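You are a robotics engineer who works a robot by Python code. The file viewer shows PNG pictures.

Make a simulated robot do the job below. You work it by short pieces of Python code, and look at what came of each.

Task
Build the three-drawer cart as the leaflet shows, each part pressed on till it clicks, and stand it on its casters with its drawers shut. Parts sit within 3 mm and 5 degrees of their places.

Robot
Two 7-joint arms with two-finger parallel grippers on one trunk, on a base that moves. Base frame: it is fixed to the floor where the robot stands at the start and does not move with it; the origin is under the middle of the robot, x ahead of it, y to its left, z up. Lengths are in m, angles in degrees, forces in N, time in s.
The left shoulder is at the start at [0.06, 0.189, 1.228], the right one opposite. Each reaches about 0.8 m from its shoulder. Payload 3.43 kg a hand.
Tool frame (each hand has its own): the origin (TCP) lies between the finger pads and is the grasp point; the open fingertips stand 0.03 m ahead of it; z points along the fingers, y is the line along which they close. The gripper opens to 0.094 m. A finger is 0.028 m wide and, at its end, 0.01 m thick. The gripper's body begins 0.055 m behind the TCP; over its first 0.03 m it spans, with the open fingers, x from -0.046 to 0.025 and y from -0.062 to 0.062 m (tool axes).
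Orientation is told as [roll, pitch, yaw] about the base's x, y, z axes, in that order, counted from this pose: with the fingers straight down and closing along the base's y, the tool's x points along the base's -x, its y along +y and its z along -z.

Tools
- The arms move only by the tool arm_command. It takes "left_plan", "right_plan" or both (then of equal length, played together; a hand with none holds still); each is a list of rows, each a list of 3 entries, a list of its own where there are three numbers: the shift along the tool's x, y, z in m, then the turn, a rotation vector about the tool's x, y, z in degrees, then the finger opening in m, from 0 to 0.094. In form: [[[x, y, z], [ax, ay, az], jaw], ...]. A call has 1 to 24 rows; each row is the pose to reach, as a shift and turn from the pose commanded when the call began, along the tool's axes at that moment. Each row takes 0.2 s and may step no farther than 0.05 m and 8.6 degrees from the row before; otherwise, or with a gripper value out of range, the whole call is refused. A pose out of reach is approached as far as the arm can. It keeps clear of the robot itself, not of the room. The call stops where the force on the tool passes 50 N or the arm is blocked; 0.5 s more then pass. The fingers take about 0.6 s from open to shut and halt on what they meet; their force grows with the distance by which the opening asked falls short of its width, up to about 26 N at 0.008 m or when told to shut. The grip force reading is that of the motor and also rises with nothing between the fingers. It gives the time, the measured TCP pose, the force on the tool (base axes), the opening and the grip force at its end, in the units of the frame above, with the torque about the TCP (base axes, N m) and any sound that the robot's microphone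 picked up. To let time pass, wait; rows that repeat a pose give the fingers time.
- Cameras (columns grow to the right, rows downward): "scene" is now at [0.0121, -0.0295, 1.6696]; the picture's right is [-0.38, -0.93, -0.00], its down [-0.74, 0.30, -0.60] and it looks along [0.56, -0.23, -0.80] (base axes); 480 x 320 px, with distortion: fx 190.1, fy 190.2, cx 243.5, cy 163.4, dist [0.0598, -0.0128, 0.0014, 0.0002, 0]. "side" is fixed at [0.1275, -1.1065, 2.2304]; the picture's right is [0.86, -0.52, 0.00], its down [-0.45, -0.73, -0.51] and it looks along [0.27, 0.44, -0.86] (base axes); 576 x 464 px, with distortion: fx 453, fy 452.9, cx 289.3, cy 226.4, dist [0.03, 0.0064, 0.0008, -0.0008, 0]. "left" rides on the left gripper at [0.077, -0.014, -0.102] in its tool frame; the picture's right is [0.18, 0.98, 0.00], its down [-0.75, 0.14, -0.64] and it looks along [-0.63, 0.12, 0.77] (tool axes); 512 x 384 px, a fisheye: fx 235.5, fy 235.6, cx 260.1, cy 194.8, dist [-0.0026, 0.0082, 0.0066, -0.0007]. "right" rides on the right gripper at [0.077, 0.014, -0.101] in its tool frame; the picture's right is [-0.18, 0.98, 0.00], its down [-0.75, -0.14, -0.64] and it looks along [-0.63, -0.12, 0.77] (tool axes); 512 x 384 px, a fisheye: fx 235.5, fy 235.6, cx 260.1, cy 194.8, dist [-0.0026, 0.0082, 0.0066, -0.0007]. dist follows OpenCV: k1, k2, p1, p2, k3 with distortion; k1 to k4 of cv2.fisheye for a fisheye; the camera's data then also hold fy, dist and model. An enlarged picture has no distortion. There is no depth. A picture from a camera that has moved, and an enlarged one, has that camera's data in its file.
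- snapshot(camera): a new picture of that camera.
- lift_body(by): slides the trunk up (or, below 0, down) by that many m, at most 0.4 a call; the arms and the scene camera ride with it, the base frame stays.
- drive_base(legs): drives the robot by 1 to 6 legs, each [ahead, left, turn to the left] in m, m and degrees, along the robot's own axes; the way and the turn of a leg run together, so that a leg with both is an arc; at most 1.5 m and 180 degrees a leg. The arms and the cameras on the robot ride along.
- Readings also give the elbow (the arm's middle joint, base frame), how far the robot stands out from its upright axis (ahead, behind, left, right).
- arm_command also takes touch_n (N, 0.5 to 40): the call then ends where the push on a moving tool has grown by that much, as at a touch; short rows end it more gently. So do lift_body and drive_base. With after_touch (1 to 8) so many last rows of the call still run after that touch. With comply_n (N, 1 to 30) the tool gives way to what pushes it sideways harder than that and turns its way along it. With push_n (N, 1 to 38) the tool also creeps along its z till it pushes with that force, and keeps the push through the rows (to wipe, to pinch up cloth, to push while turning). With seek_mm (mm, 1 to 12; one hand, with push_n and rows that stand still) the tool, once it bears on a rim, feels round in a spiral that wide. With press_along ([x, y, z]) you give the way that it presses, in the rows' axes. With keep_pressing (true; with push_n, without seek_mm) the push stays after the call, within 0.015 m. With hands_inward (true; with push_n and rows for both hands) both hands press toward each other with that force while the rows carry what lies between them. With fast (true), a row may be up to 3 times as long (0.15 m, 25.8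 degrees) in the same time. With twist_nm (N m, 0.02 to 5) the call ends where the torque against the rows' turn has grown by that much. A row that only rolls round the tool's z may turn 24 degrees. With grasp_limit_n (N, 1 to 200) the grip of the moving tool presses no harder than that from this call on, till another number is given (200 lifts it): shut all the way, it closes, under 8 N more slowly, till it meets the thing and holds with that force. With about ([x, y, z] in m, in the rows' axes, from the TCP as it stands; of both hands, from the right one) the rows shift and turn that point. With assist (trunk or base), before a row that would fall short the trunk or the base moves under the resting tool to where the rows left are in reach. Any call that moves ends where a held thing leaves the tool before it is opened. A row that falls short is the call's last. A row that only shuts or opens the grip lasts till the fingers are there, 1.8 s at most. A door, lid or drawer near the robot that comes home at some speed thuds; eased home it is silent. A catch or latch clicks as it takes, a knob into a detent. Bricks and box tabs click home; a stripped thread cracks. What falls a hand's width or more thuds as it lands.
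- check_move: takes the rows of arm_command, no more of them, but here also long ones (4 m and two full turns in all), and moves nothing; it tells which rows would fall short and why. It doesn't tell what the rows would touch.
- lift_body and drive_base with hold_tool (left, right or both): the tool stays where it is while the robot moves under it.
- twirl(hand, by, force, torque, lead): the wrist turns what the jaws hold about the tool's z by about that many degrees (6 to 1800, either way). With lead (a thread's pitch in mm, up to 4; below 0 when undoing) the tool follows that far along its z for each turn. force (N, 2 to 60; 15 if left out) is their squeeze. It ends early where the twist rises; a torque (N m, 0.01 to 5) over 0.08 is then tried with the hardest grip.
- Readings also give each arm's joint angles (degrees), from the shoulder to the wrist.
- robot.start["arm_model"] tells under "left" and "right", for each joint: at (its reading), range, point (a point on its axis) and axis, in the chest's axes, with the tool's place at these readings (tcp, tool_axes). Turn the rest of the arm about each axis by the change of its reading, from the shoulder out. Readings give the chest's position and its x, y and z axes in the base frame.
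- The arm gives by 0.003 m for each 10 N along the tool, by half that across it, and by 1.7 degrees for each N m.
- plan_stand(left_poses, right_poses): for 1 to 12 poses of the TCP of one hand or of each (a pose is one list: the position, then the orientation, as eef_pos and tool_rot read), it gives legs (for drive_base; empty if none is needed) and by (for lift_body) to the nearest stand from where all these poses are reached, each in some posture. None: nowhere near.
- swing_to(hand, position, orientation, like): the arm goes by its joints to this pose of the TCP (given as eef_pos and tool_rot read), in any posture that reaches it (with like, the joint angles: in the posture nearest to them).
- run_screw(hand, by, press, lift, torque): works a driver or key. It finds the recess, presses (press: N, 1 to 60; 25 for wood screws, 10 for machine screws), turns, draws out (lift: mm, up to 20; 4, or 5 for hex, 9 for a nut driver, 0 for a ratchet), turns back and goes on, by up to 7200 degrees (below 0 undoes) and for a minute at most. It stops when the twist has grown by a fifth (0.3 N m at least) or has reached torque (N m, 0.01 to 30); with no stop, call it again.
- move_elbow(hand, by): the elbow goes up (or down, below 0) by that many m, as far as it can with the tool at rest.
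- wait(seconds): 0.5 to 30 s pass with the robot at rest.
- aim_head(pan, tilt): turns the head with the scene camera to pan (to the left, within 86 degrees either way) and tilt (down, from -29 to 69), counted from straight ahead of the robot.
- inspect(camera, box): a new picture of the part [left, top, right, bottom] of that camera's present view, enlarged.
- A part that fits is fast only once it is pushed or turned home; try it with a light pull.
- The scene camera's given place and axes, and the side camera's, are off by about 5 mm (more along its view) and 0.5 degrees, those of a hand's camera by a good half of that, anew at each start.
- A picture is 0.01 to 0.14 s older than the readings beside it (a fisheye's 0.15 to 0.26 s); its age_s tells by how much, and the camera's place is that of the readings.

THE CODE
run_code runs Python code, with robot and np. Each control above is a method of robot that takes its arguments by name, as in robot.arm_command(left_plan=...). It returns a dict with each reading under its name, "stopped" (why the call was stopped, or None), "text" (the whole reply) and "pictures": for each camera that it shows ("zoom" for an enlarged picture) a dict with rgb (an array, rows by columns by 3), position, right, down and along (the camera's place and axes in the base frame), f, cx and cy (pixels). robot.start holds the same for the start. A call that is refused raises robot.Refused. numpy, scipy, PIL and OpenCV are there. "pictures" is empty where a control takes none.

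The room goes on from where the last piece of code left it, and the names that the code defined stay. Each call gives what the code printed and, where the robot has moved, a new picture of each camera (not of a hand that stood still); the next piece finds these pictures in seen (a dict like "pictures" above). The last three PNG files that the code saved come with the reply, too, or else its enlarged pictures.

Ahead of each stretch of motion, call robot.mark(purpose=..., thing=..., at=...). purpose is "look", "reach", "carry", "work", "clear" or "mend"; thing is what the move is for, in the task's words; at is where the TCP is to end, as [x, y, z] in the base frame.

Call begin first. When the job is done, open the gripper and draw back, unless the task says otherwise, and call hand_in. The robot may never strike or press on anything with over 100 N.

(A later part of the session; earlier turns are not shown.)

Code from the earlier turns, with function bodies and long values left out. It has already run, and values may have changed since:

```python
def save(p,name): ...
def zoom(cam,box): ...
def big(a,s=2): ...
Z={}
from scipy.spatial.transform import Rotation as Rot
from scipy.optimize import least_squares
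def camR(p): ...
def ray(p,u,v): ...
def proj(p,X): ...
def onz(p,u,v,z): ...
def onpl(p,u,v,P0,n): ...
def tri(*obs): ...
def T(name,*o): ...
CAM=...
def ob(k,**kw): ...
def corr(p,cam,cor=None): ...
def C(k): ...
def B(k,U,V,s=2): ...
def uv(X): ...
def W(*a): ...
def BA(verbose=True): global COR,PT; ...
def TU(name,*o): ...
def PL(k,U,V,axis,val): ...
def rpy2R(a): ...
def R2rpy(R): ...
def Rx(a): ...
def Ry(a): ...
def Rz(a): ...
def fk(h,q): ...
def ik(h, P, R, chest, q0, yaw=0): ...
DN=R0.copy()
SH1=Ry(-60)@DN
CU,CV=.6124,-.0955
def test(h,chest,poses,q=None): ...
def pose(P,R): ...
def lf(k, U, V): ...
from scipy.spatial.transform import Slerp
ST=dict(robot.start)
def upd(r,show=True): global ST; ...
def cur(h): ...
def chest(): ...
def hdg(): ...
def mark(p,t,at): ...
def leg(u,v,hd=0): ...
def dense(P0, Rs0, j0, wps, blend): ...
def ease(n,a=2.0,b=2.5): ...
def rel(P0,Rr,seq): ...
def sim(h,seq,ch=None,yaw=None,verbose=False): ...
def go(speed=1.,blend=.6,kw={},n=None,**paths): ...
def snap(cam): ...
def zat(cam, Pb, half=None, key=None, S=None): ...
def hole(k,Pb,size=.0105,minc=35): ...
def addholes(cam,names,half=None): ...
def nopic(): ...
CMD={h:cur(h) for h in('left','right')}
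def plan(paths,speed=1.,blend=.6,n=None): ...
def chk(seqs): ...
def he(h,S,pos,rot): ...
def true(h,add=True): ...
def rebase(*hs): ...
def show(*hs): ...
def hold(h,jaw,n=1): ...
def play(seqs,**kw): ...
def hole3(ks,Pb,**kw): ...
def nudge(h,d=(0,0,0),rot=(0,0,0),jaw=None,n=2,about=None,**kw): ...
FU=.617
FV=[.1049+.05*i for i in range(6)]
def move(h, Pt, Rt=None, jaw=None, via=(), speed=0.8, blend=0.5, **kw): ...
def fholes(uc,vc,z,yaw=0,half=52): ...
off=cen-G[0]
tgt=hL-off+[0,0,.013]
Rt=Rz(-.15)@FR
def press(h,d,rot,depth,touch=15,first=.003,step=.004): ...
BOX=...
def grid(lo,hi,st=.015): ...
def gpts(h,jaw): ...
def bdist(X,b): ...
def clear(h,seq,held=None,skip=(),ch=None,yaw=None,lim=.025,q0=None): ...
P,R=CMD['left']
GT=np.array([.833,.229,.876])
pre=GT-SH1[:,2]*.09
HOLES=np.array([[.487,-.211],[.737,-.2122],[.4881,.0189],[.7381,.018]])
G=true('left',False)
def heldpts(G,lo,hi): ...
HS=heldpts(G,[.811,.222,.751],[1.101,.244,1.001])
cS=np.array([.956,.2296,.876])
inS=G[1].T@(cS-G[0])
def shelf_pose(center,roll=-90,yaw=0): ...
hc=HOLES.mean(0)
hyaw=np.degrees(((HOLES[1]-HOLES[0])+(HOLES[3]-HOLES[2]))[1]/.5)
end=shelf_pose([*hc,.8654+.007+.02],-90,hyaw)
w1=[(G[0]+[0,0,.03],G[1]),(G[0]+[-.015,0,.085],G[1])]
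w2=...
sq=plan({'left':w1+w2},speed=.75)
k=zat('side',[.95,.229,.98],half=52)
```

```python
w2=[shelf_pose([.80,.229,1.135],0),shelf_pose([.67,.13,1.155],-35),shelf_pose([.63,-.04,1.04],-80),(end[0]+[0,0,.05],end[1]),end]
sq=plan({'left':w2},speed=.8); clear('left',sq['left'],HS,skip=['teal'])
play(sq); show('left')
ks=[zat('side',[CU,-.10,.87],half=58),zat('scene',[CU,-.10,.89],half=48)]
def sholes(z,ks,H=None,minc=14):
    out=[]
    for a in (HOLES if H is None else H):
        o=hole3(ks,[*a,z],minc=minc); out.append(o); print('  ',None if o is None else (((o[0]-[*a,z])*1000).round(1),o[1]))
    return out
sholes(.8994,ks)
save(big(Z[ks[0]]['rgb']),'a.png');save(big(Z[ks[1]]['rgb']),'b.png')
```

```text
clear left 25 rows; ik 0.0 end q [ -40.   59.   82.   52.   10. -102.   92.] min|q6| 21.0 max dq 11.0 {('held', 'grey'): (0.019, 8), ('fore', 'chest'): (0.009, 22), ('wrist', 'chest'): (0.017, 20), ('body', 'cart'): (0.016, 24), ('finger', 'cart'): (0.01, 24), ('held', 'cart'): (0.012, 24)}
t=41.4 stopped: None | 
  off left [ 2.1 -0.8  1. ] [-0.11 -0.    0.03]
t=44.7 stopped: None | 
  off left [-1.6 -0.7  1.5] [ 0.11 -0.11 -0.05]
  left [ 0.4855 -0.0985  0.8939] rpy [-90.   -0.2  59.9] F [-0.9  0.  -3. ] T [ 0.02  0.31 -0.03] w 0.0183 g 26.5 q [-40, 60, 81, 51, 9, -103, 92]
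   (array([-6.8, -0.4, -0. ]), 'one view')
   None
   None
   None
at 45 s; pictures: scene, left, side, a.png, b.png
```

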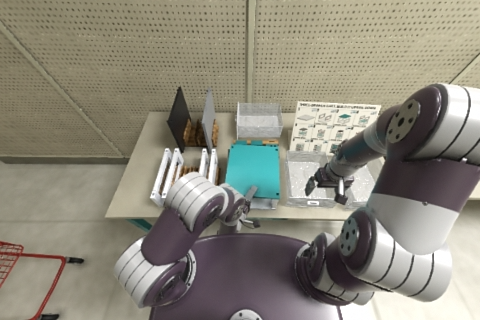

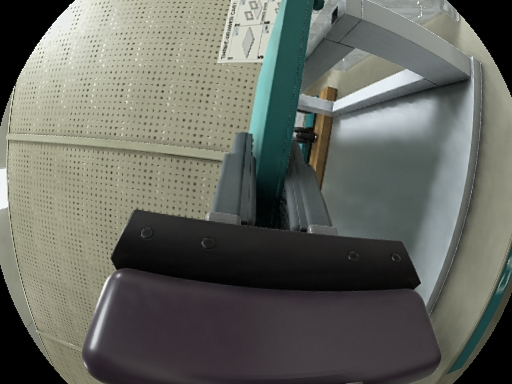

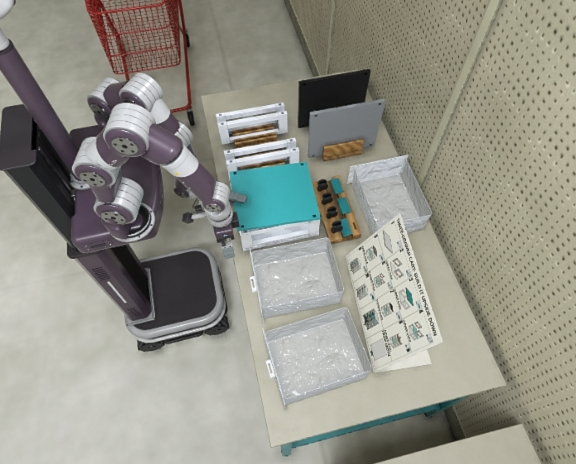

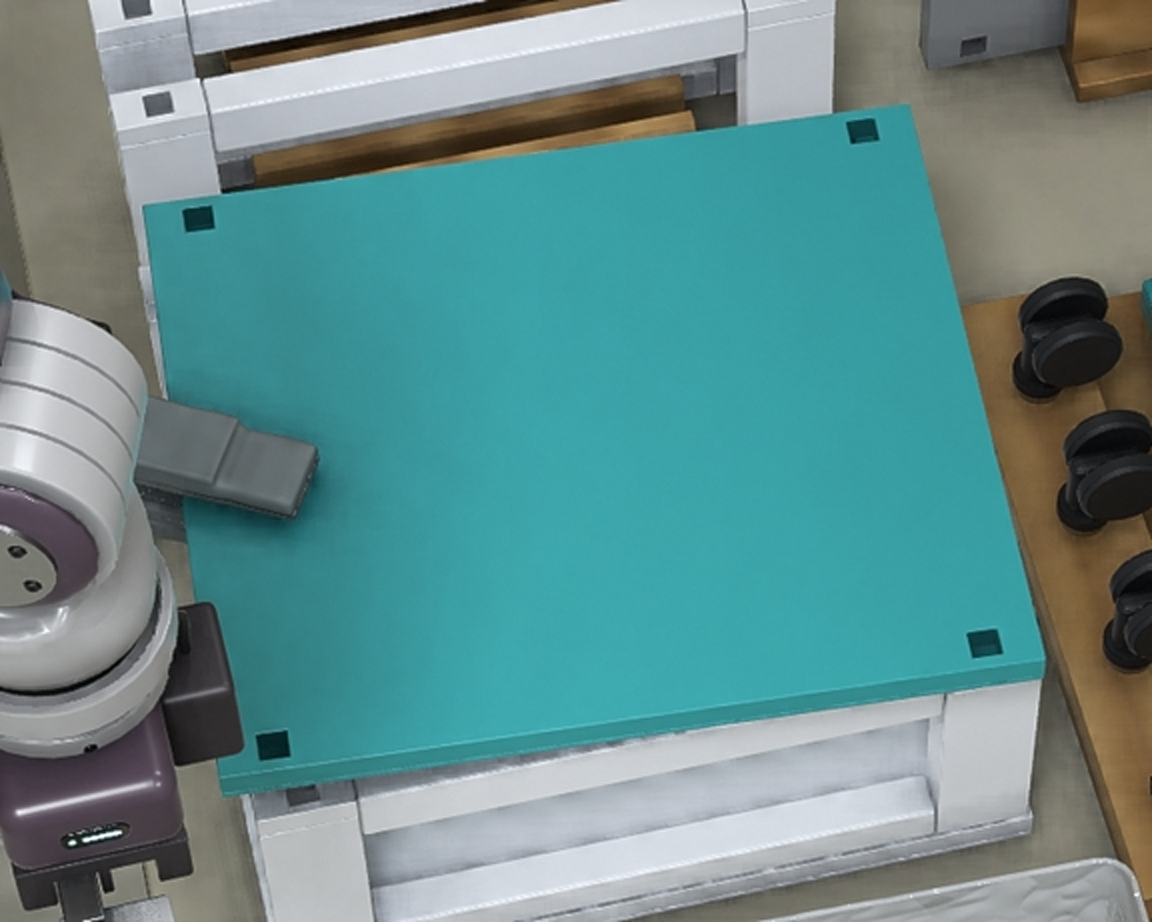

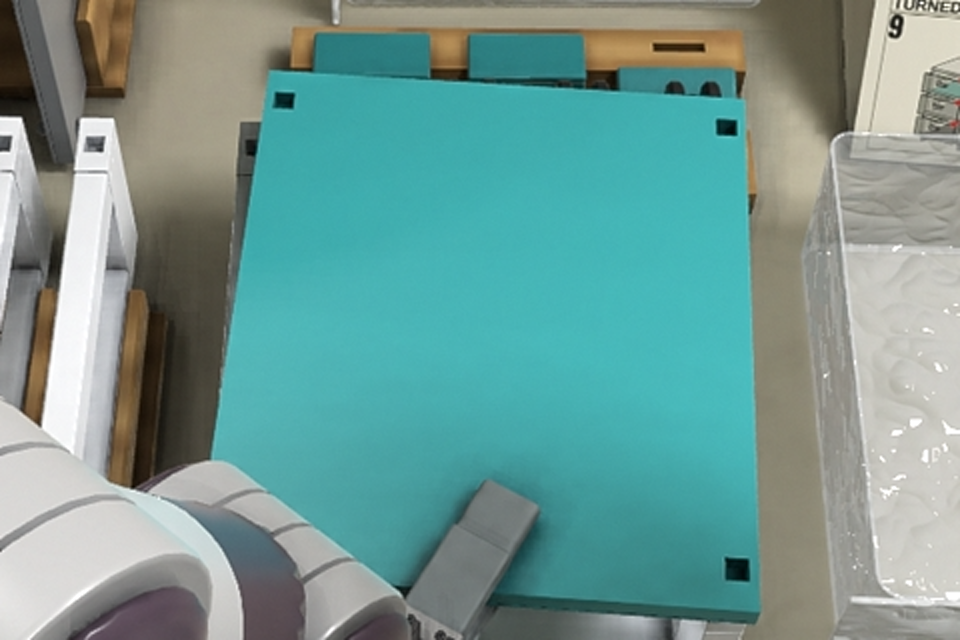

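```python
LOC=np.array([[-.125,-.115,0],[.125,-.115,0],[-.125,.115,0],[.125,.115,0]])
def fitshelf(ks,c,rv,extra=(),minc=14,prior=.02):
    x=np.r_[c,np.radians(rv)]; x0=x.copy()
    for it in range(2):
        X=LOC@Rot.from_rotvec(x[3:]).as_matrix().T+x[:3]; o=list(extra)
        if not extra or it>0:
            o=[]
            for k in ks:
                for i in range(4):
                    b=hole(k,X[i],.011,minc=minc)
                    if b: o.append((k,i,*b[0]))
        def f(x):
            X=LOC@Rot.from_rotvec(x[3:]).as_matrix().T+x[:3]
            return np.r_[np.concatenate([proj(C(k),W(X[i]))[0]-[U,V] for k,i,U,V in o])/.3,(x-x0)/[prior,prior,prior,.1,.1,.1]]
        s=least_squares(f,x,x_scale=1e-3); x=s.x
    sd=np.sqrt(np.diag(np.linalg.inv(s.jac.T@s.jac)))
    print(' shelf',x[:3],'rot',np.degrees(x[3:]).round(2),'n',[(CAM[k],i) for k,i,_,_ in o],'res',np.abs(s.fun).max().round(1),'sd',(sd[:3]*1000).round(1),np.degrees(sd[3:]).round(2))
    return x[:3],Rot.from_rotvec(x[3:]).as_matrix()
ex=[(ks[0],0,272/2,745/2),(ks[0],1,985/2,643/2),(ks[0],2,198/2,219/2),(ks[0],3,862/2,131/2),(ks[1],0,737/2,569/2),(ks[1],1,727/2,127/2),(ks[1],3,284/2,101/2)]
cs_,Rs_=fitshelf(ks,[.61,-.1,.9],[0,0,-4],ex)
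nopic()
```

```text
shelf [ 0.6124 -0.1052  0.8988] rot [ 0.08  0.48 -3.87] n [('side', 0), ('side', 1), ('side', 2), ('side', 3), ('scene', 0), ('scene', 1), ('scene', 3)] res 0.9 sd [0.1 0.1 0.2] [0.08 0.08 0.04]
at 45 s; pictures: none, as the robot has not moved
```

```python
def align(h,c,Rs,ct,yaw,pitch=.25,n=3):
    # moves the hand so that the held part (centre c, turn Rs) comes to ct and the given yaw
    Q=Rz(yaw)@Ry(pitch)@Rs.T; P,R=true(h,False); Pn=np.array(ct)+Q@(P-c)
    d=Pn-P; rot=np.degrees(Rot.from_matrix(Q).as_rotvec()); print('  correction',(d*1000).round(1),rot.round(2)); return d,rot
d,rot=align('left',cs_,Rs_,[*hc,.8794+.0125],hyaw)
nudge('left',d,rot,n=3)
ks=[zat('side',[CU,-.10,.87],half=58),zat('scene',[CU,-.10,.89],half=48)]
cs_,Rs_=fitshelf(ks,[*hc,.892],[0,.25,hyaw]); nopic()
```

```text
correction [ 0.   0.6 -7.4] [-0.07 -0.23  3.63]
t=45.7 stopped: None | 
  off left [0.8 0.1 1.4] [-0.05  0.12 -0.2 ]
  left [ 0.4879 -0.0972  0.8864] rpy [-90.2  -0.   63.4] F [-0.1 -0.3 -2.8] T [-0.01  0.3   0.  ] w 0.0183 g 25.9 q [-43, 63, 78, 52, 16, -103, 94]
 shelf [ 0.6147 -0.0962  0.892 ] rot [-0.06  0.45 -0.33] n [('side', 0), ('side', 1), ('side', 2), ('side', 3), ('scene', 0), ('scene', 1), ('scene', 3)] res 1.4 sd [0.1 0.1 0.2] [0.08 0.08 0.04]
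at 46 s; pictures: scene, left, side
```

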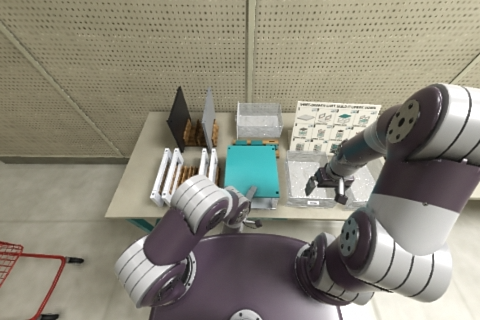

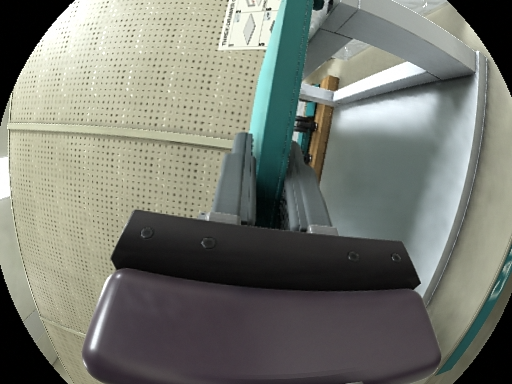

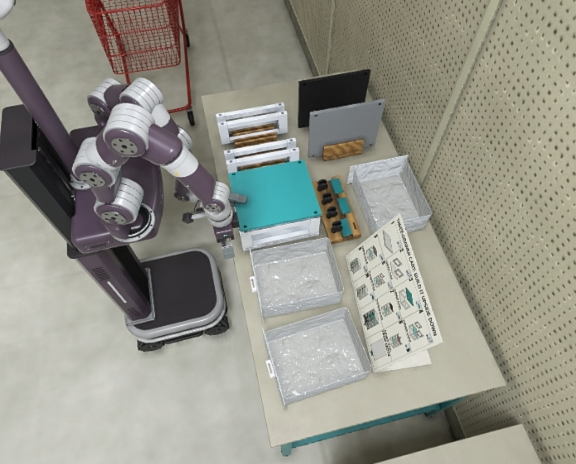

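```python
mark('work','teal shelf',[.486,-.097,.873])
r=press('left',[-.002,-.0003],[0,0,.05],.026,touch=16,first=.002)
ks=[zat('side',[CU,-.10,.87],half=58),zat('scene',[CU,-.10,.89],half=48)]
cs_,Rs_=fitshelf(ks,[*hc,.880],[0,0,hyaw]); save(big(Z[ks[0]]['rgb']),'a.png')
```

```text
t=47.9 stopped: stopped in row 7 (left hand): the force on the tool changed by as much as was asked; the commanded pose now lies on the row's line, as far along as the tool got | 
  off left [ 1.5 -0.  13.9] [-0.   -0.5   0.05]
  left [ 0.4867 -0.0976  0.8728] rpy [-90.7  -0.3  63.7] F [ 0.9 -0.7  2.5] T [ 0.    0.05 -0.03] w 0.0182 g 26.7 q [-44, 70, 69, 57, 17, -106, 94]
 shelf [ 0.6124 -0.0962  0.8807] rot [-0.02 -0.57 -0.13] n [('side', 0), ('side', 1), ('side', 3), ('scene', 0), ('scene', 1), ('scene', 3)] res 1.0 sd [0.1 0.1 0.3] [0.11 0.11 0.04]
at 48 s; pictures: scene, left, side, a.png
```

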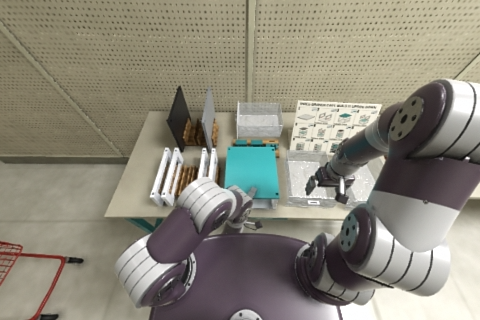

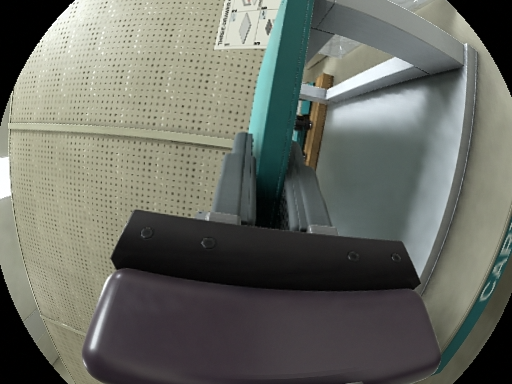

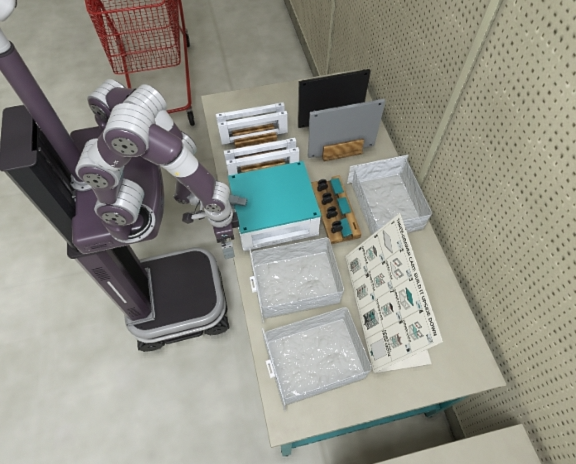

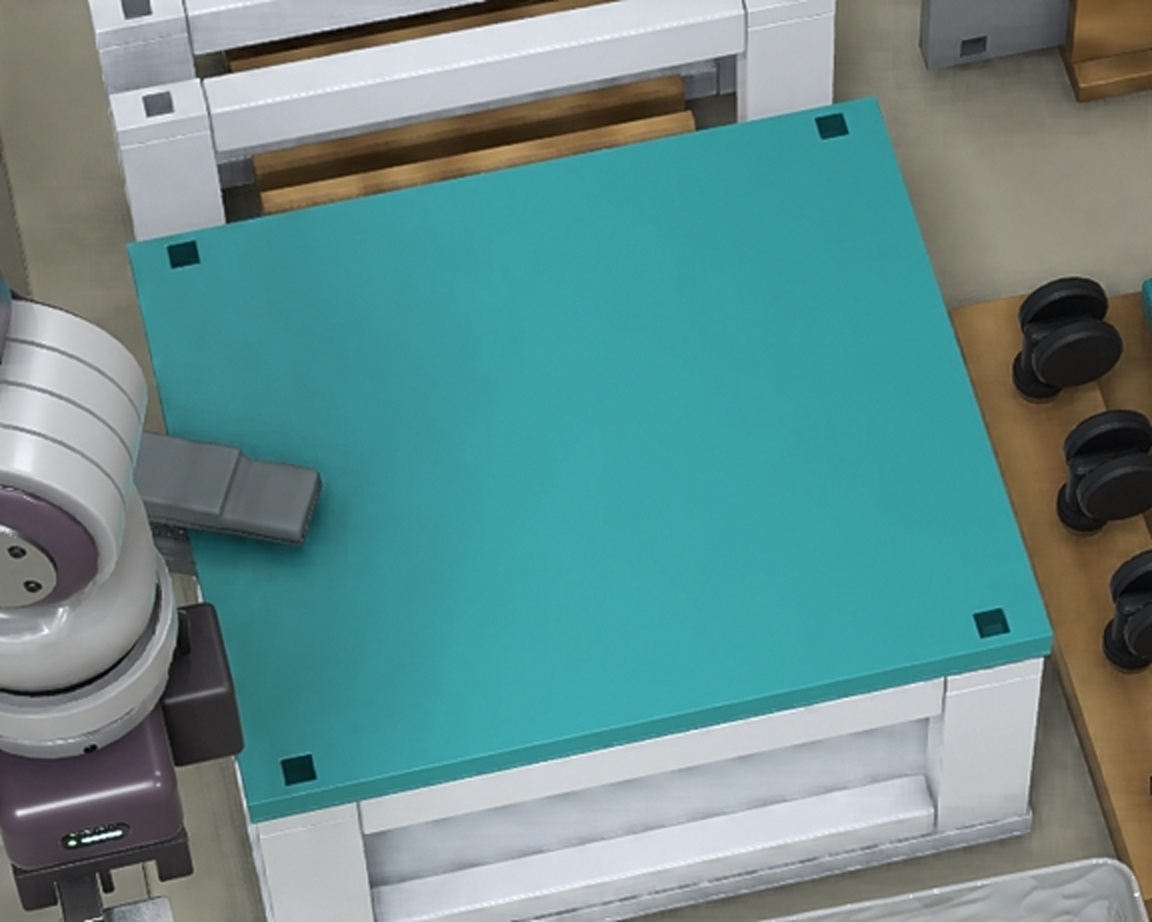

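```python
BOX['cart']=([.468,-.223,.74],[.758,.029,.880]); BOX.pop('teal')
rebase('right')
P,R=CMD['left']
PR=Ry(-3)@DN
outL=[(P,R,.045),(P+[-.03,.012,0],Rz(-8)@R,.05),(P+[-.065,.035,.0],Rz(-30)@R,.05),(P+[-.07,.12,.06],Rz(-30)@R,.045)]
inR=[([.52,-.22,1.04],PR,.03),([.63,-.0966,.97],PR,0.),([.63,-.0966,.922],PR,0.)]
play({'left':hold('left',.045)})
sq=plan({'left':outL[1:],'right':inR},speed=.8)
clear('left',sq['left']);clear('right',sq['right']); chk(sq)
```

```text
t=48.9 stopped: None | 
  off left [-0.3  0.3  0.3] [0.07 0.08 0.  ]
 clear left 12 rows; ik 0.0 end q [ 27.  52.  80.  69. -85. -93.  68.] min|q6| 93.0 max dq 12.0 {('finger', 'cart'): (-0.04, 0), ('fore', 'chest'): (0.011, 0)}
 clear right 12 rows; ik 0.0 end q [-19.  57.  16.  73.  -2.  32.  21.] min|q6| 23.0 max dq 7.0 {('finger', 'cart'): (0.011, 11)}
 check: every row is in reach
at 49 s; pictures: scene, left, side
```

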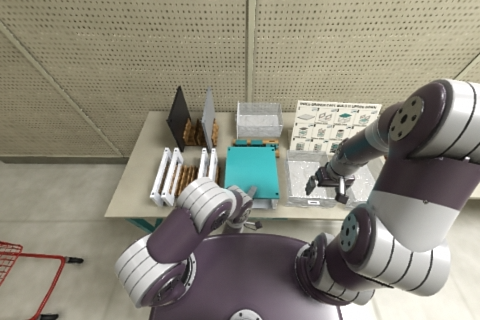

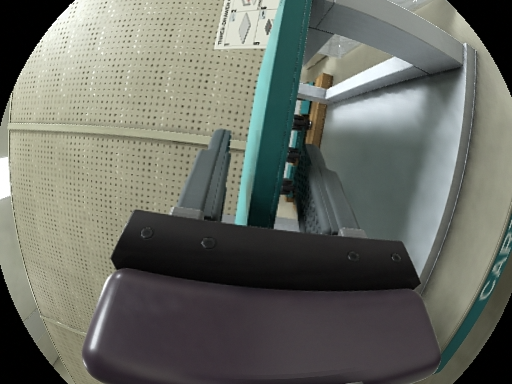

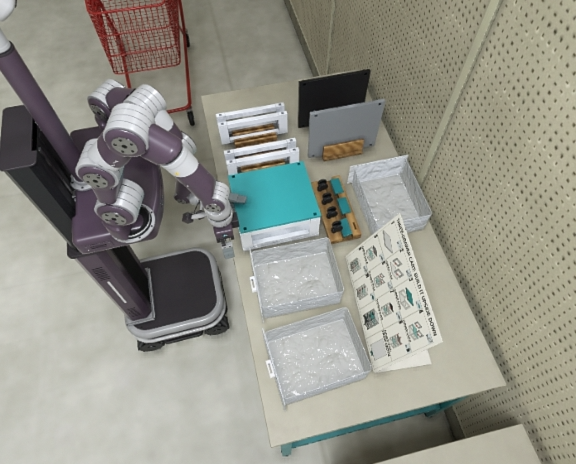

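```python
mark('reach','teal shelf',[.63,-.0966,.91])
play(sq); show()
mark('work','teal shelf',[.63,-.0966,.909])
r=press('right',[0,0],[0,0,0],.03,touch=22,first=.004)
ks=[zat('side',[CU,-.10,.87],half=58),zat('scene',[CU,-.10,.89],half=48)]
cs_,Rs_=fitshelf(ks,[*hc,.880],[0,0,hyaw]); nopic()
```

```text
t=52.4 stopped: None | 
  off left [ 0.5 -1.3 -0.5] [-0.08  0.27 -0.05]
  off right [1.  0.6 1.7] [-0.03 -0.14 -0.15]
  left [0.4172 0.0211 0.9324] rpy [-90.6  -0.1  33.6] F [-0.6 -0.5  0.6] T [-0.    0.01  0.02] w 0.0453 g 0.0 q [27, 49, 85, 65, -84, -93, 71]
  right [ 0.631  -0.096   0.9237] rpy [-0.  -3.1 -0.1] F [-0.1 -1.  -1. ] T [-0.03  0.01  0.  ] w 0.0001 g 20.1 q [-19, 56, 18, 72, -2, 31, 21]
t=54.3 stopped: stopped in row 7 (right hand): the force on the tool changed by as much as was asked; the commanded pose now lies on the row's line, as far along as the tool got | 
   heard snap
  off right [ 2.9  1.4 20.7] [-0.06 -0.17 -0.04]
  right [ 0.6329 -0.0952  0.9127] rpy [-0.1 -3.2 -0. ] F [-0.7 -0.8  3.3] T [-0.04  0.03  0.02] w 0.0001 g 20.2 q [-19, 57, 18, 70, -2, 31, 22]
 shelf [ 0.6122 -0.0963  0.8797] rot [-0.01 -0.06 -0.11] n [('side', 0), ('side', 1), ('side', 2), ('side', 3), ('scene', 0), ('scene', 2), ('scene', 3)] res 0.7 sd [0.1 0.1 0.3] [0.09 0.09 0.04]
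at 54 s; pictures: scene, right, left, side
```

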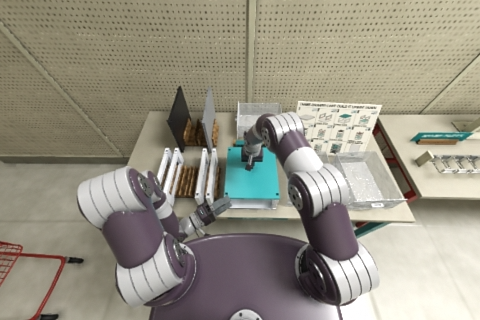

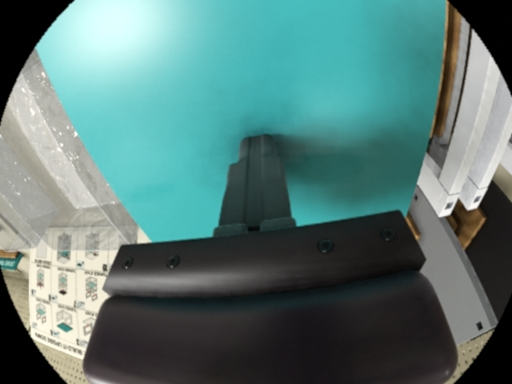

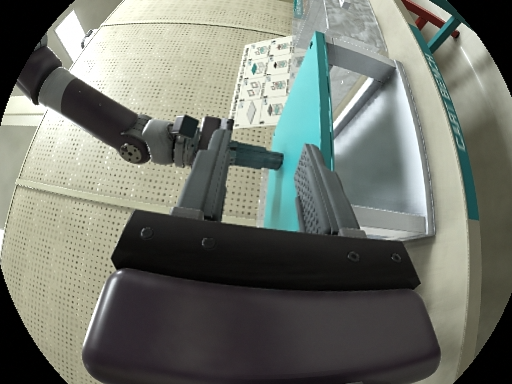

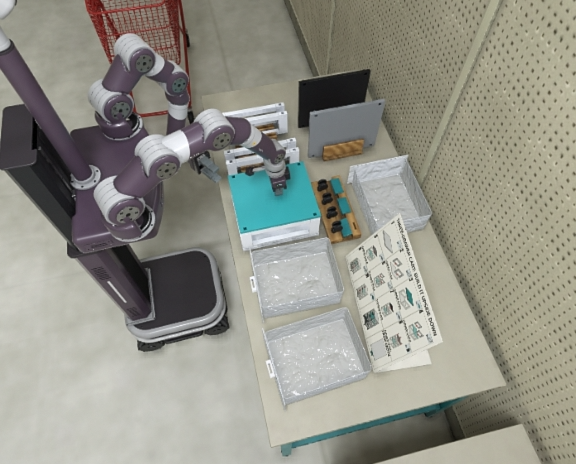

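```python
for tilt in (5,10,15):
  for dz in (0,.1):
    print('tilt',tilt,'dz',dz); F=Ry(-tilt)@DN
    test('left',chest()+[0,0,dz],[('f1',[FU,.155,.856],F),('R2',[CU,-.211,1.03],F),('R2',[CU,-.211,.984],F),('f5',[FU,.355,.856],F),('R3',[CU,-.211,1.15],F)],np.array([16, 53, 25, 74, 3, 24, -20.]))
```

```text
tilt 5 dz 0
f1         [ 4. 57. 27. 73.  1. 18. -6.] 0.0 elbow [0.46 0.14 1.3 ] wrist [0.6  0.16 1.06]
R2         [-38.  60.   2.  61.  -4.  53.  40.] 0.0 elbow [ 0.4  -0.06  1.35] wrist [ 0.59 -0.21  1.23]
R2         [-38.  65.   4.  59.  -4.  49.  41.] 0.0 elbow [ 0.41 -0.07  1.33] wrist [ 0.59 -0.21  1.19]
f5         [ 29.  70.  14.  63.   5.  29. -33.] 0.0 elbow [0.44 0.27 1.27] wrist [0.6  0.36 1.06]
R3         [-38.  51. -12.  77.  -4.  53.  40.] 16.0 elbow [ 0.37 -0.03  1.43] wrist [ 0.57 -0.19  1.35]
tilt 5 dz 0.1
f1         [ 4. 77. 24. 59.  1. 15. -6.] 0.0 elbow [0.47 0.15 1.3 ] wrist [0.6  0.16 1.06]
R2         [-38.  69.  10.  51.  -4.  46.  41.] 0.0 elbow [ 0.41 -0.07  1.38] wrist [ 0.59 -0.21  1.23]
R2         [-38.  77.   9.  46.  -4.  44.  41.] 0.0 elbow [ 0.42 -0.07  1.34] wrist [ 0.59 -0.21  1.19]
f5         [ 29.  89.  15.  41.   5.  31. -32.] 0.0 elbow [0.44 0.27 1.26] wrist [0.6  0.36 1.06]
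R3         [-38.  64. -12.  70.  -4.  53.  40.] 1.5 elbow [ 0.4  -0.06  1.47] wrist [ 0.59 -0.21  1.35]
tilt 10 dz 0
f1         [ 5. 55. 30. 76.  5.  9. -9.] 0.0 elbow [0.46 0.15 1.3 ] wrist [0.58 0.16 1.06]
R2         [-39.  53.  13.  60.  -9.  47.  45.] 0.0 elbow [ 0.39 -0.06  1.36] wrist [ 0.58 -0.21  1.23]
R2         [-39.  58.  14.  58.  -9.  43.  46.] 0.0 elbow [ 0.4  -0.07  1.33] wrist [ 0.58 -0.21  1.19]
f5         [ 30.  61.  31.  55.  12.  25. -40.] 0.0 elbow [0.43 0.27 1.27] wrist [0.58 0.36 1.06]
R3         [-39.  51. -12.  77.  -8.  53.  43.] 8.6 elbow [ 0.36 -0.04  1.43] wrist [ 0.56 -0.2   1.35]
tilt 10 dz 0.1
f1         [  5.  75.  27.  62.   7.   7. -11.] 0.0 elbow [0.47 0.15 1.31] wrist [0.58 0.16 1.06]
R2         [-39.  65.  15.  54. -10.  39.  47.] 0.0 elbow [ 0.41 -0.07  1.39] wrist [ 0.58 -0.21  1.23]
R2         [-39.  72.  14.  50. -10.  37.  47.] 0.0 elbow [ 0.41 -0.08  1.36] wrist [ 0.58 -0.21  1.19]
f5         [ 30.  83.  26.  38.  12.  25. -40.] 0.0 elbow [0.43 0.27 1.27] wrist [0.58 0.36 1.06]
R3         [-39.  47.  22.  52.  -8.  51.  44.] 0.0 elbow [ 0.38 -0.05  1.46] wrist [ 0.58 -0.21  1.35]
tilt 15 dz 0
f1         [  5.  48.  44.  70.  17.   4. -22.] 0.0 elbow [0.44 0.14 1.3 ] wrist [0.56 0.15 1.05]
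R2         [-41.  45.  27.  54. -14.  43.  50.] 0.0 elbow [ 0.38 -0.06  1.36] wrist [ 0.56 -0.21  1.23]
R2         [-41.  50.  29.  52. -15.  39.  52.] 0.0 elbow [ 0.39 -0.06  1.33] wrist [ 0.56 -0.21  1.18]
f5         [ 31.  52.  55.  36.  18.  25. -46.] 0.0 elbow [0.4  0.26 1.25] wrist [0.56 0.36 1.05]
R3         [-40.  51. -12.  76. -12.  53.  47.] 1.5 elbow [ 0.36 -0.04  1.43] wrist [ 0.56 -0.21  1.35]
tilt 15 dz 0.1
f1         [  5.  79.  15.  75. -16.  -4.  11.] 0.0 elbow [0.48 0.15 1.31] wrist [0.56 0.15 1.05]
R2         [-41.  67.   4.  67. -19.  31.  56.] 0.0 elbow [ 0.4  -0.08  1.41] wrist [ 0.56 -0.21  1.23]
R2         [-41.  74.   5.  62. -20.  29.  57.] 0.0 elbow [ 0.41 -0.08  1.37] wrist [ 0.56 -0.21  1.18]
f5         [  31.   94.   -5.   68. -144.  -13.  115.] 0.0 elbow [0.44 0.28 1.29] wrist [0.56 0.36 1.05]
R3         [ -35.   54.  -12.  103. -139.   -8.  170.] 45.3 elbow [ 0.38 -0.03  1.52] wrist [ 0.54 -0.13  1.32]
at 54 s; pictures: none, as the robot has not moved
```

```python
rebase('left','right')
FR=Ry(-8)@DN
Pr=CMD['right'][0]; PARK=np.array([.385,-.36,1.08])
sq=plan({'left':[([.45,.10,.99],Slerp([0,1],Rot.from_matrix([CMD['left'][1],FR]))(.55).as_matrix(),.042),([.59,FV[1],.96],FR,.042),([FU,FV[1],.925],FR,.042),([FU,FV[1],.90],FR,.042)],
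         'right':[(Pr+[0,0,.05],PR,0.),(PARK,PR,0.)]},speed=.9)
clear('left',sq['left']);clear('right',sq['right']); t=chk(sq)
assert 'every row' in t
mark('reach','side frame',[FU,FV[1],.856])
play(sq); show('left')
def grip_frame(i,F):
    global G,off
    P,_=true('left',False); assert abs(P[1]-FV[i])<.006,P
    move('left',[FU,FV[i],.856],F,speed=.5)
    play({'left':hold('left',0.)}); show('left')
    G=true('left',False); o,_=fholes(FU,FV[i],.863)
    off=np.array([FU,FV[i],.863])-G[0]; off[1]=0; BOX.pop('f%d'%i); print('frame top centre from TCP',off)
    assert .019<ST['left_width']<.025
    return heldpts(G,[.473,G[0][1]-.009,.743],[.761,G[0][1]+.009,.863])
HF=grip_frame(1,FR)
ks=[zat('side',[CU,-.10,.87],half=58),zat('scene',[CU,-.10,.89],half=48)]
cs_,Rs_=fitshelf(ks,[*hc,.880],[0,0,hyaw])
def fsite(c,Rs,side): return c+Rs@[0,side*.115,.1125],np.degrees(np.arctan2(Rs[1,0],Rs[0,0]))
site,syaw=fsite(cs_,Rs_,-1); Rt=Rz(syaw)@FR; tgt=site-off+[0,0,.013]; P=G[0]
sq=plan({'left':[(P+[0,0,.05],FR),(P+[0,-.005,.16],FR),([.614,.0,1.035],FR),(tgt+[0,0,.035],Rt),(tgt,Rt)]},speed=.85,blend=.5)
clear('left',sq['left'],HF); chk(sq); nopic()
```

```text
clear left 16 rows; ik 5.8 end q [   5.   69.  -12.  105. -162.  -10.  157.] min|q6| 10.0 max dq 33.0 {('fore', 'chest'): (0.018, 0), ('finger', 'f0'): (0.009, 15), ('finger', 'f1'): (0.011, 15)}
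 clear right 16 rows; ik 0.0 end q [ 28.  -3.  28. 132.   4.  21. -31.] min|q6| 18.0 max dq 7.0 {('finger', 'cart'): (0.016, 0)}
 check: left hand would fall short: row 14, 15, 16 (row 14: joint 5 at its end (1 is at the shoulder); short by 0.017 m and 2.0 degrees; another posture of the arm reaches the last pose; with assist the robot looks for a place from which the rows are in reach)
Traceback (most recent call last):
  File "code41", line 8, in <module>
    assert 'every row' in t
           ^^^^^^^^^^^^^^^^
AssertionError
at 54 s; pictures: scene, side
```

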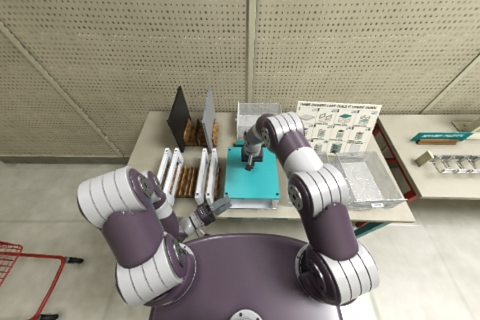

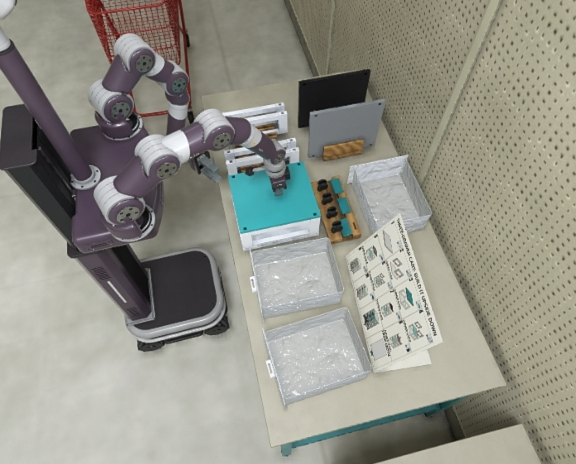

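```python
sq=plan({'left':[([.53,.135,.99],Ry(-40)@DN,.042),([.60,FV[1],.96],Ry(-14)@DN,.042),([FU,FV[1],.925],FR,.042),([FU,FV[1],.90],FR,.042)],
         'right':[(Pr+[0,0,.05],PR,0.),(PARK,PR,0.)]},speed=.95)
clear('left',sq['left']);clear('right',sq['right']); t=chk(sq)
assert 'every row' in t
mark('reach','side frame',[FU,FV[1],.856])
play(sq); show('left')
def grip_frame(i,F):
    global G,off
    P,_=true('left',False); assert abs(P[1]-FV[i])<.006,P
    move('left',[FU,FV[i],.856],F,speed=.5)
    play({'left':hold('left',0.)}); show('left')
    G=true('left',False); o,_=fholes(FU,FV[i],.863)
    off=np.array([FU,FV[i],.863])-G[0]; off[1]=0; BOX.pop('f%d'%i); print('frame top centre from TCP',off)
    assert .019<ST['left_width']<.025
    return heldpts(G,[.473,G[0][1]-.009,.743],[.761,G[0][1]+.009,.863])
HF=grip_frame(1,FR)
ks=[zat('side',[CU,-.10,.87],half=58),zat('scene',[CU,-.10,.89],half=48)]
cs_,Rs_=fitshelf(ks,[*hc,.880],[0,0,hyaw])
def fsite(c,Rs,side): return c+Rs@[0,side*.115,.1125],np.degrees(np.arctan2(Rs[1,0],Rs[0,0]))
site,syaw=fsite(cs_,Rs_,-1); Rt=Rz(syaw)@FR; tgt=site-off+[0,0,.013]; P=G[0]
sq=plan({'left':[(P+[0,0,.05],FR),(P+[0,-.005,.16],FR),([.614,.0,1.035],FR),(tgt+[0,0,.035],Rt),(tgt,Rt)]},speed=.85,blend=.5)
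clear('left',sq['left'],HF); chk(sq); nopic()
```

```text
clear left 19 rows; ik 0.0 end q [ 4. 36. 58. 54.  1. 24. -6.] min|q6| 5.0 max dq 29.0 {('fore', 'chest'): (0.018, 0), ('finger', 'f0'): (0.009, 18), ('finger', 'f1'): (0.011, 18)}
 clear right 19 rows; ik 0.0 end q [ 28.  -3.  28. 132.   4.  21. -31.] min|q6| 17.0 max dq 6.0 {('finger', 'cart'): (0.014, 0)}
 check: left hand would fall short: row 17, 18, 19 (row 17: the arm can't take that pose from this posture; short by 0.017 m and 4.0 degrees; another posture of the arm reaches the last pose; with assist the robot looks for a place from which the rows are in reach)
Traceback (most recent call last):
  File "code42", line 5, in <module>
    assert 'every row' in t
           ^^^^^^^^^^^^^^^^
AssertionError
at 54 s; pictures: scene, side
```

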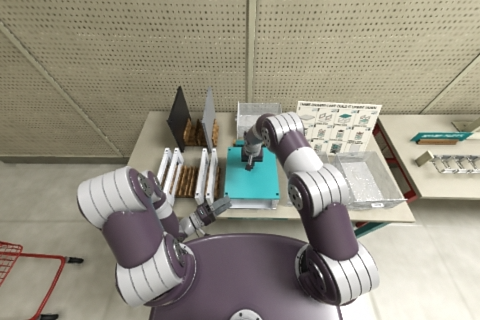

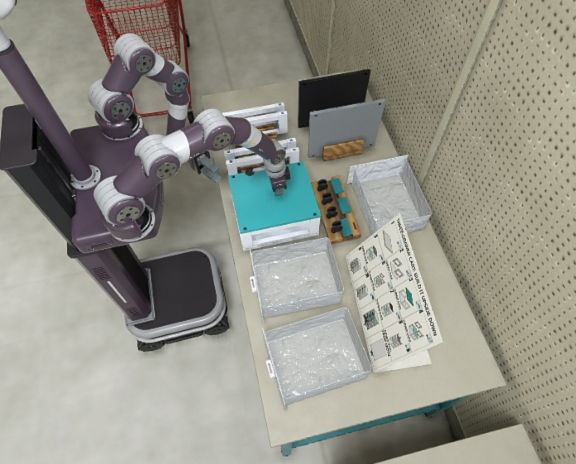

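```python
vs=chest()[1]+.189
sq=plan({'left':[([.52,vs,.99],Ry(-48)@DN,.042),([.60,vs,.975],FR,.042),([FU,FV[1],.935],FR,.042),([FU,FV[1],.90],FR,.042)],
         'right':[(Pr+[0,0,.05],PR,0.),(PARK,PR,0.)]},speed=.95)
clear('left',sq['left']);clear('right',sq['right']); t=chk(sq); nopic()
```

```text
clear left 21 rows; ik 0.0 end q [ 4. 36. 57. 55.  1. 24. -6.] min|q6| 2.0 max dq 14.0 {('fore', 'chest'): (0.017, 1), ('wrist', 'chest'): (0.023, 3), ('finger', 'f0'): (0.009, 20), ('finger', 'f1'): (0.011, 20)}
 clear right 21 rows; ik 0.0 end q [ 28.  -3.  28. 132.   4.  21. -31.] min|q6| 18.0 max dq 5.0 {('finger', 'cart'): (0.013, 0)}
 check: every row is in reach
at 54 s; pictures: scene, side
```

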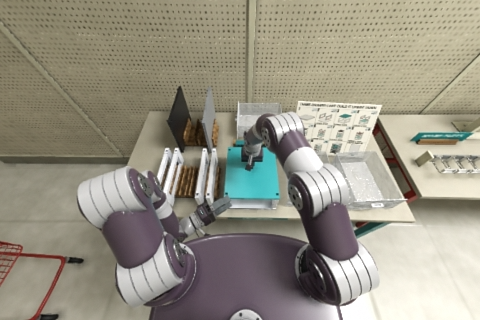

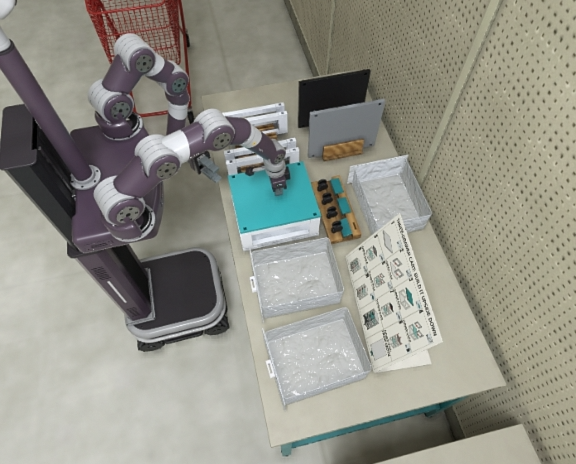

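```python
mark('reach','side frame',[FU,FV[1],.856])
play(sq); show('left')
def grip_frame(i,F):
    global G,off
    P,_=true('left',False); assert abs(P[1]-FV[i])<.006,P
    move('left',[FU,FV[i],.856],F,speed=.5)
    play({'left':hold('left',0.)}); show('left')
    G=true('left',False); o,_=fholes(FU,FV[i],.863)
    off=np.array([FU,FV[i],.863])-G[0]; off[1]=0; BOX.pop('f%d'%i); print('frame top centre from TCP',off)
    assert .019<ST['left_width']<.025
    return heldpts(G,[.473,G[0][1]-.009,.743],[.761,G[0][1]+.009,.863])
HF=grip_frame(1,FR)
ks=[zat('side',[CU,-.10,.87],half=58),zat('scene',[CU,-.10,.89],half=48)]
cs_,Rs_=fitshelf(ks,[*hc,.880],[0,0,hyaw])
def fsite(c,Rs,side):
    yw=np.degrees(np.arctan2(Rs[1,0],Rs[0,0])); return c+Rz(yw)@[0,side*.115,.1125],yw
site,syaw=fsite(cs_,Rs_,-1); Rt=Rz(syaw)@FR; tgt=site-off+[0,0,.013]; P=G[0]; rebase('left')
sq=plan({'left':[(P+[0,0,.05],FR),(P+[0,-.005,.16],FR),([.614,.0,1.035],FR),(tgt+[0,0,.035],Rt),(tgt,Rt)]},speed=.85,blend=.5)
clear('left',sq['left'],HF); chk(sq); nopic()
```

```text
t=59.6 stopped: None | 
  off left [-1.7 -0.   0.9] [ 0.01  0.03 -0.29]
  off right [-0.9 -2.2 -3.7] [ 0.06 -0.37 -0.03]
  left [0.6153 0.1549 0.9009] rpy [ 0.  -8.  -0.3] F [0.5 0.1 0.3] T [-0.02 -0.02  0.04] w 0.0418 g 0.0 q [4, 40, 49, 63, 2, 20, -7]
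t=60.8 stopped: None | 
  off left [ 1.6  0.  -0.6] [0.04 0.39 0.29]
  left [0.6186 0.1549 0.8554] rpy [ 0.  -7.6  0.3] F [-0.4  0.5 -0.4] T [-0.01 -0.01  0.03] w 0.0418 g 0.1 q [4, 49, 48, 57, 2, 19, -6]
t=61.3 stopped: None | 
  off left [ 2.  -0.3 -0. ] [ 0.02 -0.12  0.27]
  left [0.619  0.1546 0.856 ] rpy [ 0.  -8.1  0.3] F [-0.3  0.3  0. ] T [ 0.01 -0.06  0.01] w 0.0218 g 26.3 q [4, 49, 48, 57, 2, 18, -6]
  frame holes [(array([0.4916, 0.1546, 0.8635]), [0.0001, 0.0001]), (array([0.7416, 0.1541, 0.8634]), [0.0, 0.0])]
frame top centre from TCP [-0.002  0.     0.007]
 shelf [ 0.6123 -0.0961  0.8796] rot [ 0.02 -0.06 -0.13] n [('side', 0), ('side', 1), ('side', 3), ('scene', 0), ('scene', 1), ('scene', 2), ('scene', 3)] res 0.8 sd [0.1 0.1 0.3] [0.1  0.1  0.04]
 clear left 16 rows; ik 0.0 end q [-39.  53.  27.  43.  -6.  50.  42.] min|q6| 19.0 max dq 7.0 {('finger', 'f0'): (0.024, 0), ('held', 'table'): (0.021, 0), ('held', 'frack'): (-0.022, 0), ('held', 'cart'): (0.005, 15)}
 check: every row is in reach
at 61 s; pictures: scene, right, left, side
```

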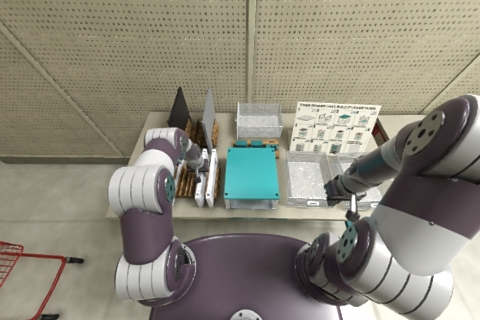

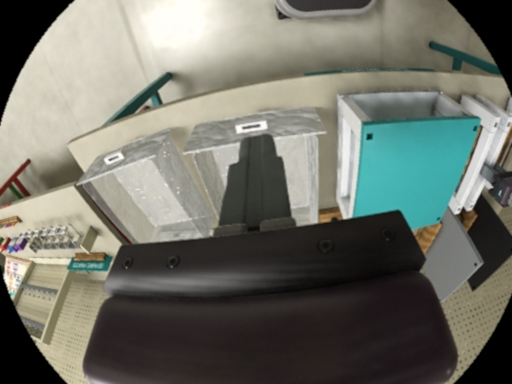

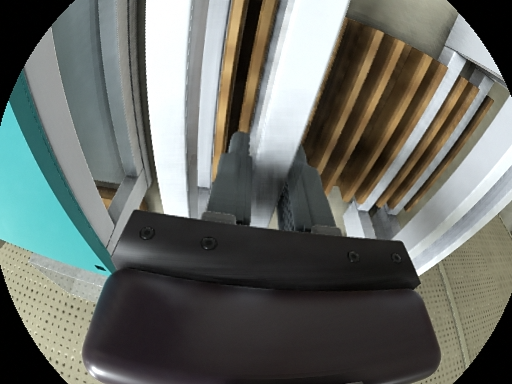

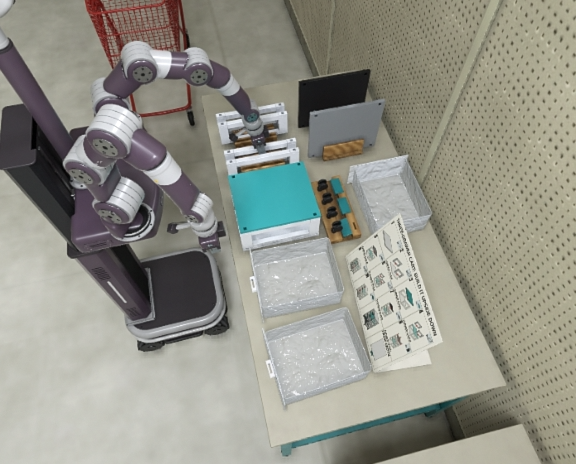

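```python
mark('carry','side frame',site-off)
play(sq); show('left')
def frame_err(site,syaw,dz=.013):
    o,ks=fholes(site[0],site[1],site[2]+dz,syaw)
    P,R=true('left',False); e=[]
    # heights: from the two-view hole where there is one, and the hand's pitch
    Q=R@G[1].T; zc=P[2]+(Q@off)[2]
    for s,x in zip((-1,1),o):
        if x is None: e.append(None); continue
        X=x[0]
        if x[1]=='one view':
            zz=zc+s*.125*Q[2,0]
            for k in ks:
                b=hole(k,X,.011)
                if b: X=uv(onz(C(k),*b[0],zz))
        e.append(X+Q@[0,0,-.115]-(site+Rz(syaw)@[s*.125,0,-.115]))
    print('  peg errors mm',[None if x is None else (x*1000).round(1) for x in e],'tilt',np.degrees(Rot.from_matrix(Q).as_rotvec()).round(2))
    return e,ks
e,ks=frame_err(site,syaw); nopic()
```

```text
t=65.7 stopped: None | 
  off left [0.5 2.2 0.3] [ 0.1   0.13 -0.01]
  left [ 0.6146 -0.2089  0.9984] rpy [ 0.1 -7.9 -0.2] F [-0.1 -0.6 -1.3] T [ 0.02 -0.    0.01] w 0.0217 g 25.7 q [-39, 53, 26, 45, -6, 50, 42]
  frame holes [(array([ 0.4879, -0.2085,  1.0066]), [0.0002, 0.0002]), (array([ 0.7379, -0.2102,  1.0051]), 'one view')]
  peg errors mm [array([ 0.4,  2.6, 14.5]), array([ 0.4,  1.5, 12.7])] tilt [ 0.09  0.25 -0.41]
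at 66 s; pictures: scene, left, side
```

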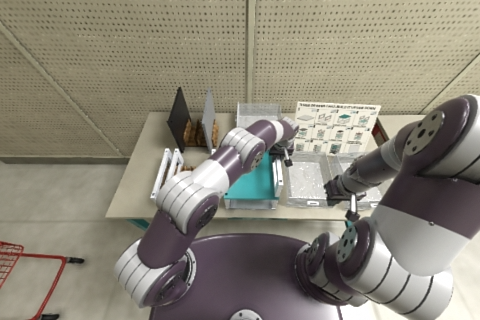

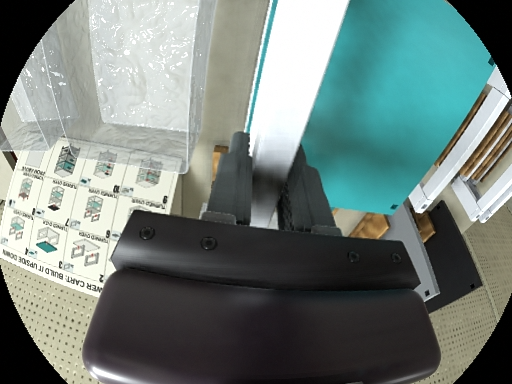

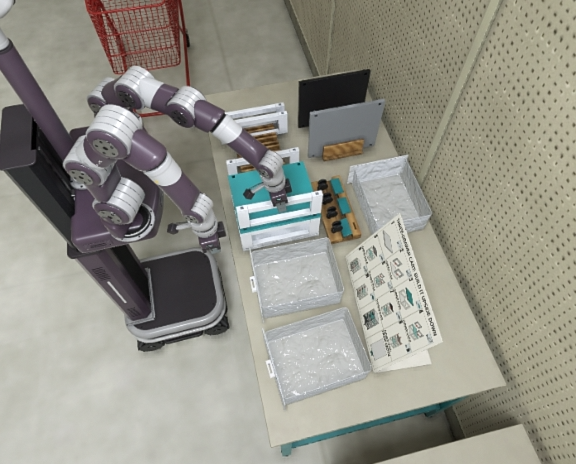

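```python
mark('work','side frame',site-off)
r=press('left',[-.0003,-.0012],[0,-.1,.2],.027)
o,ks=fholes(*site); nopic()
```

```text
t=67.7 stopped: stopped in row 7 (left hand): the force on the tool changed by as much as was asked; the commanded pose now lies on the row's line, as far along as the tool got | 
   heard snap
  off left [-0.3  0.5 13. ] [-0.03 -0.11 -0.23]
  left [ 0.6134 -0.2119  0.9841] rpy [-0.  -8.2 -0.1] F [-0.7 -0.4 -0.2] T [-0.03 -0.04  0.02] w 0.0217 g 25.9 q [-39, 55, 27, 44, -7, 48, 43]
  frame holes [(array([ 0.4867, -0.211 ,  0.9917]), [0.0002, 0.0002]), (array([ 0.7367, -0.212 ,  0.9921]), 'one view')]
at 68 s; pictures: scene, left, side
```

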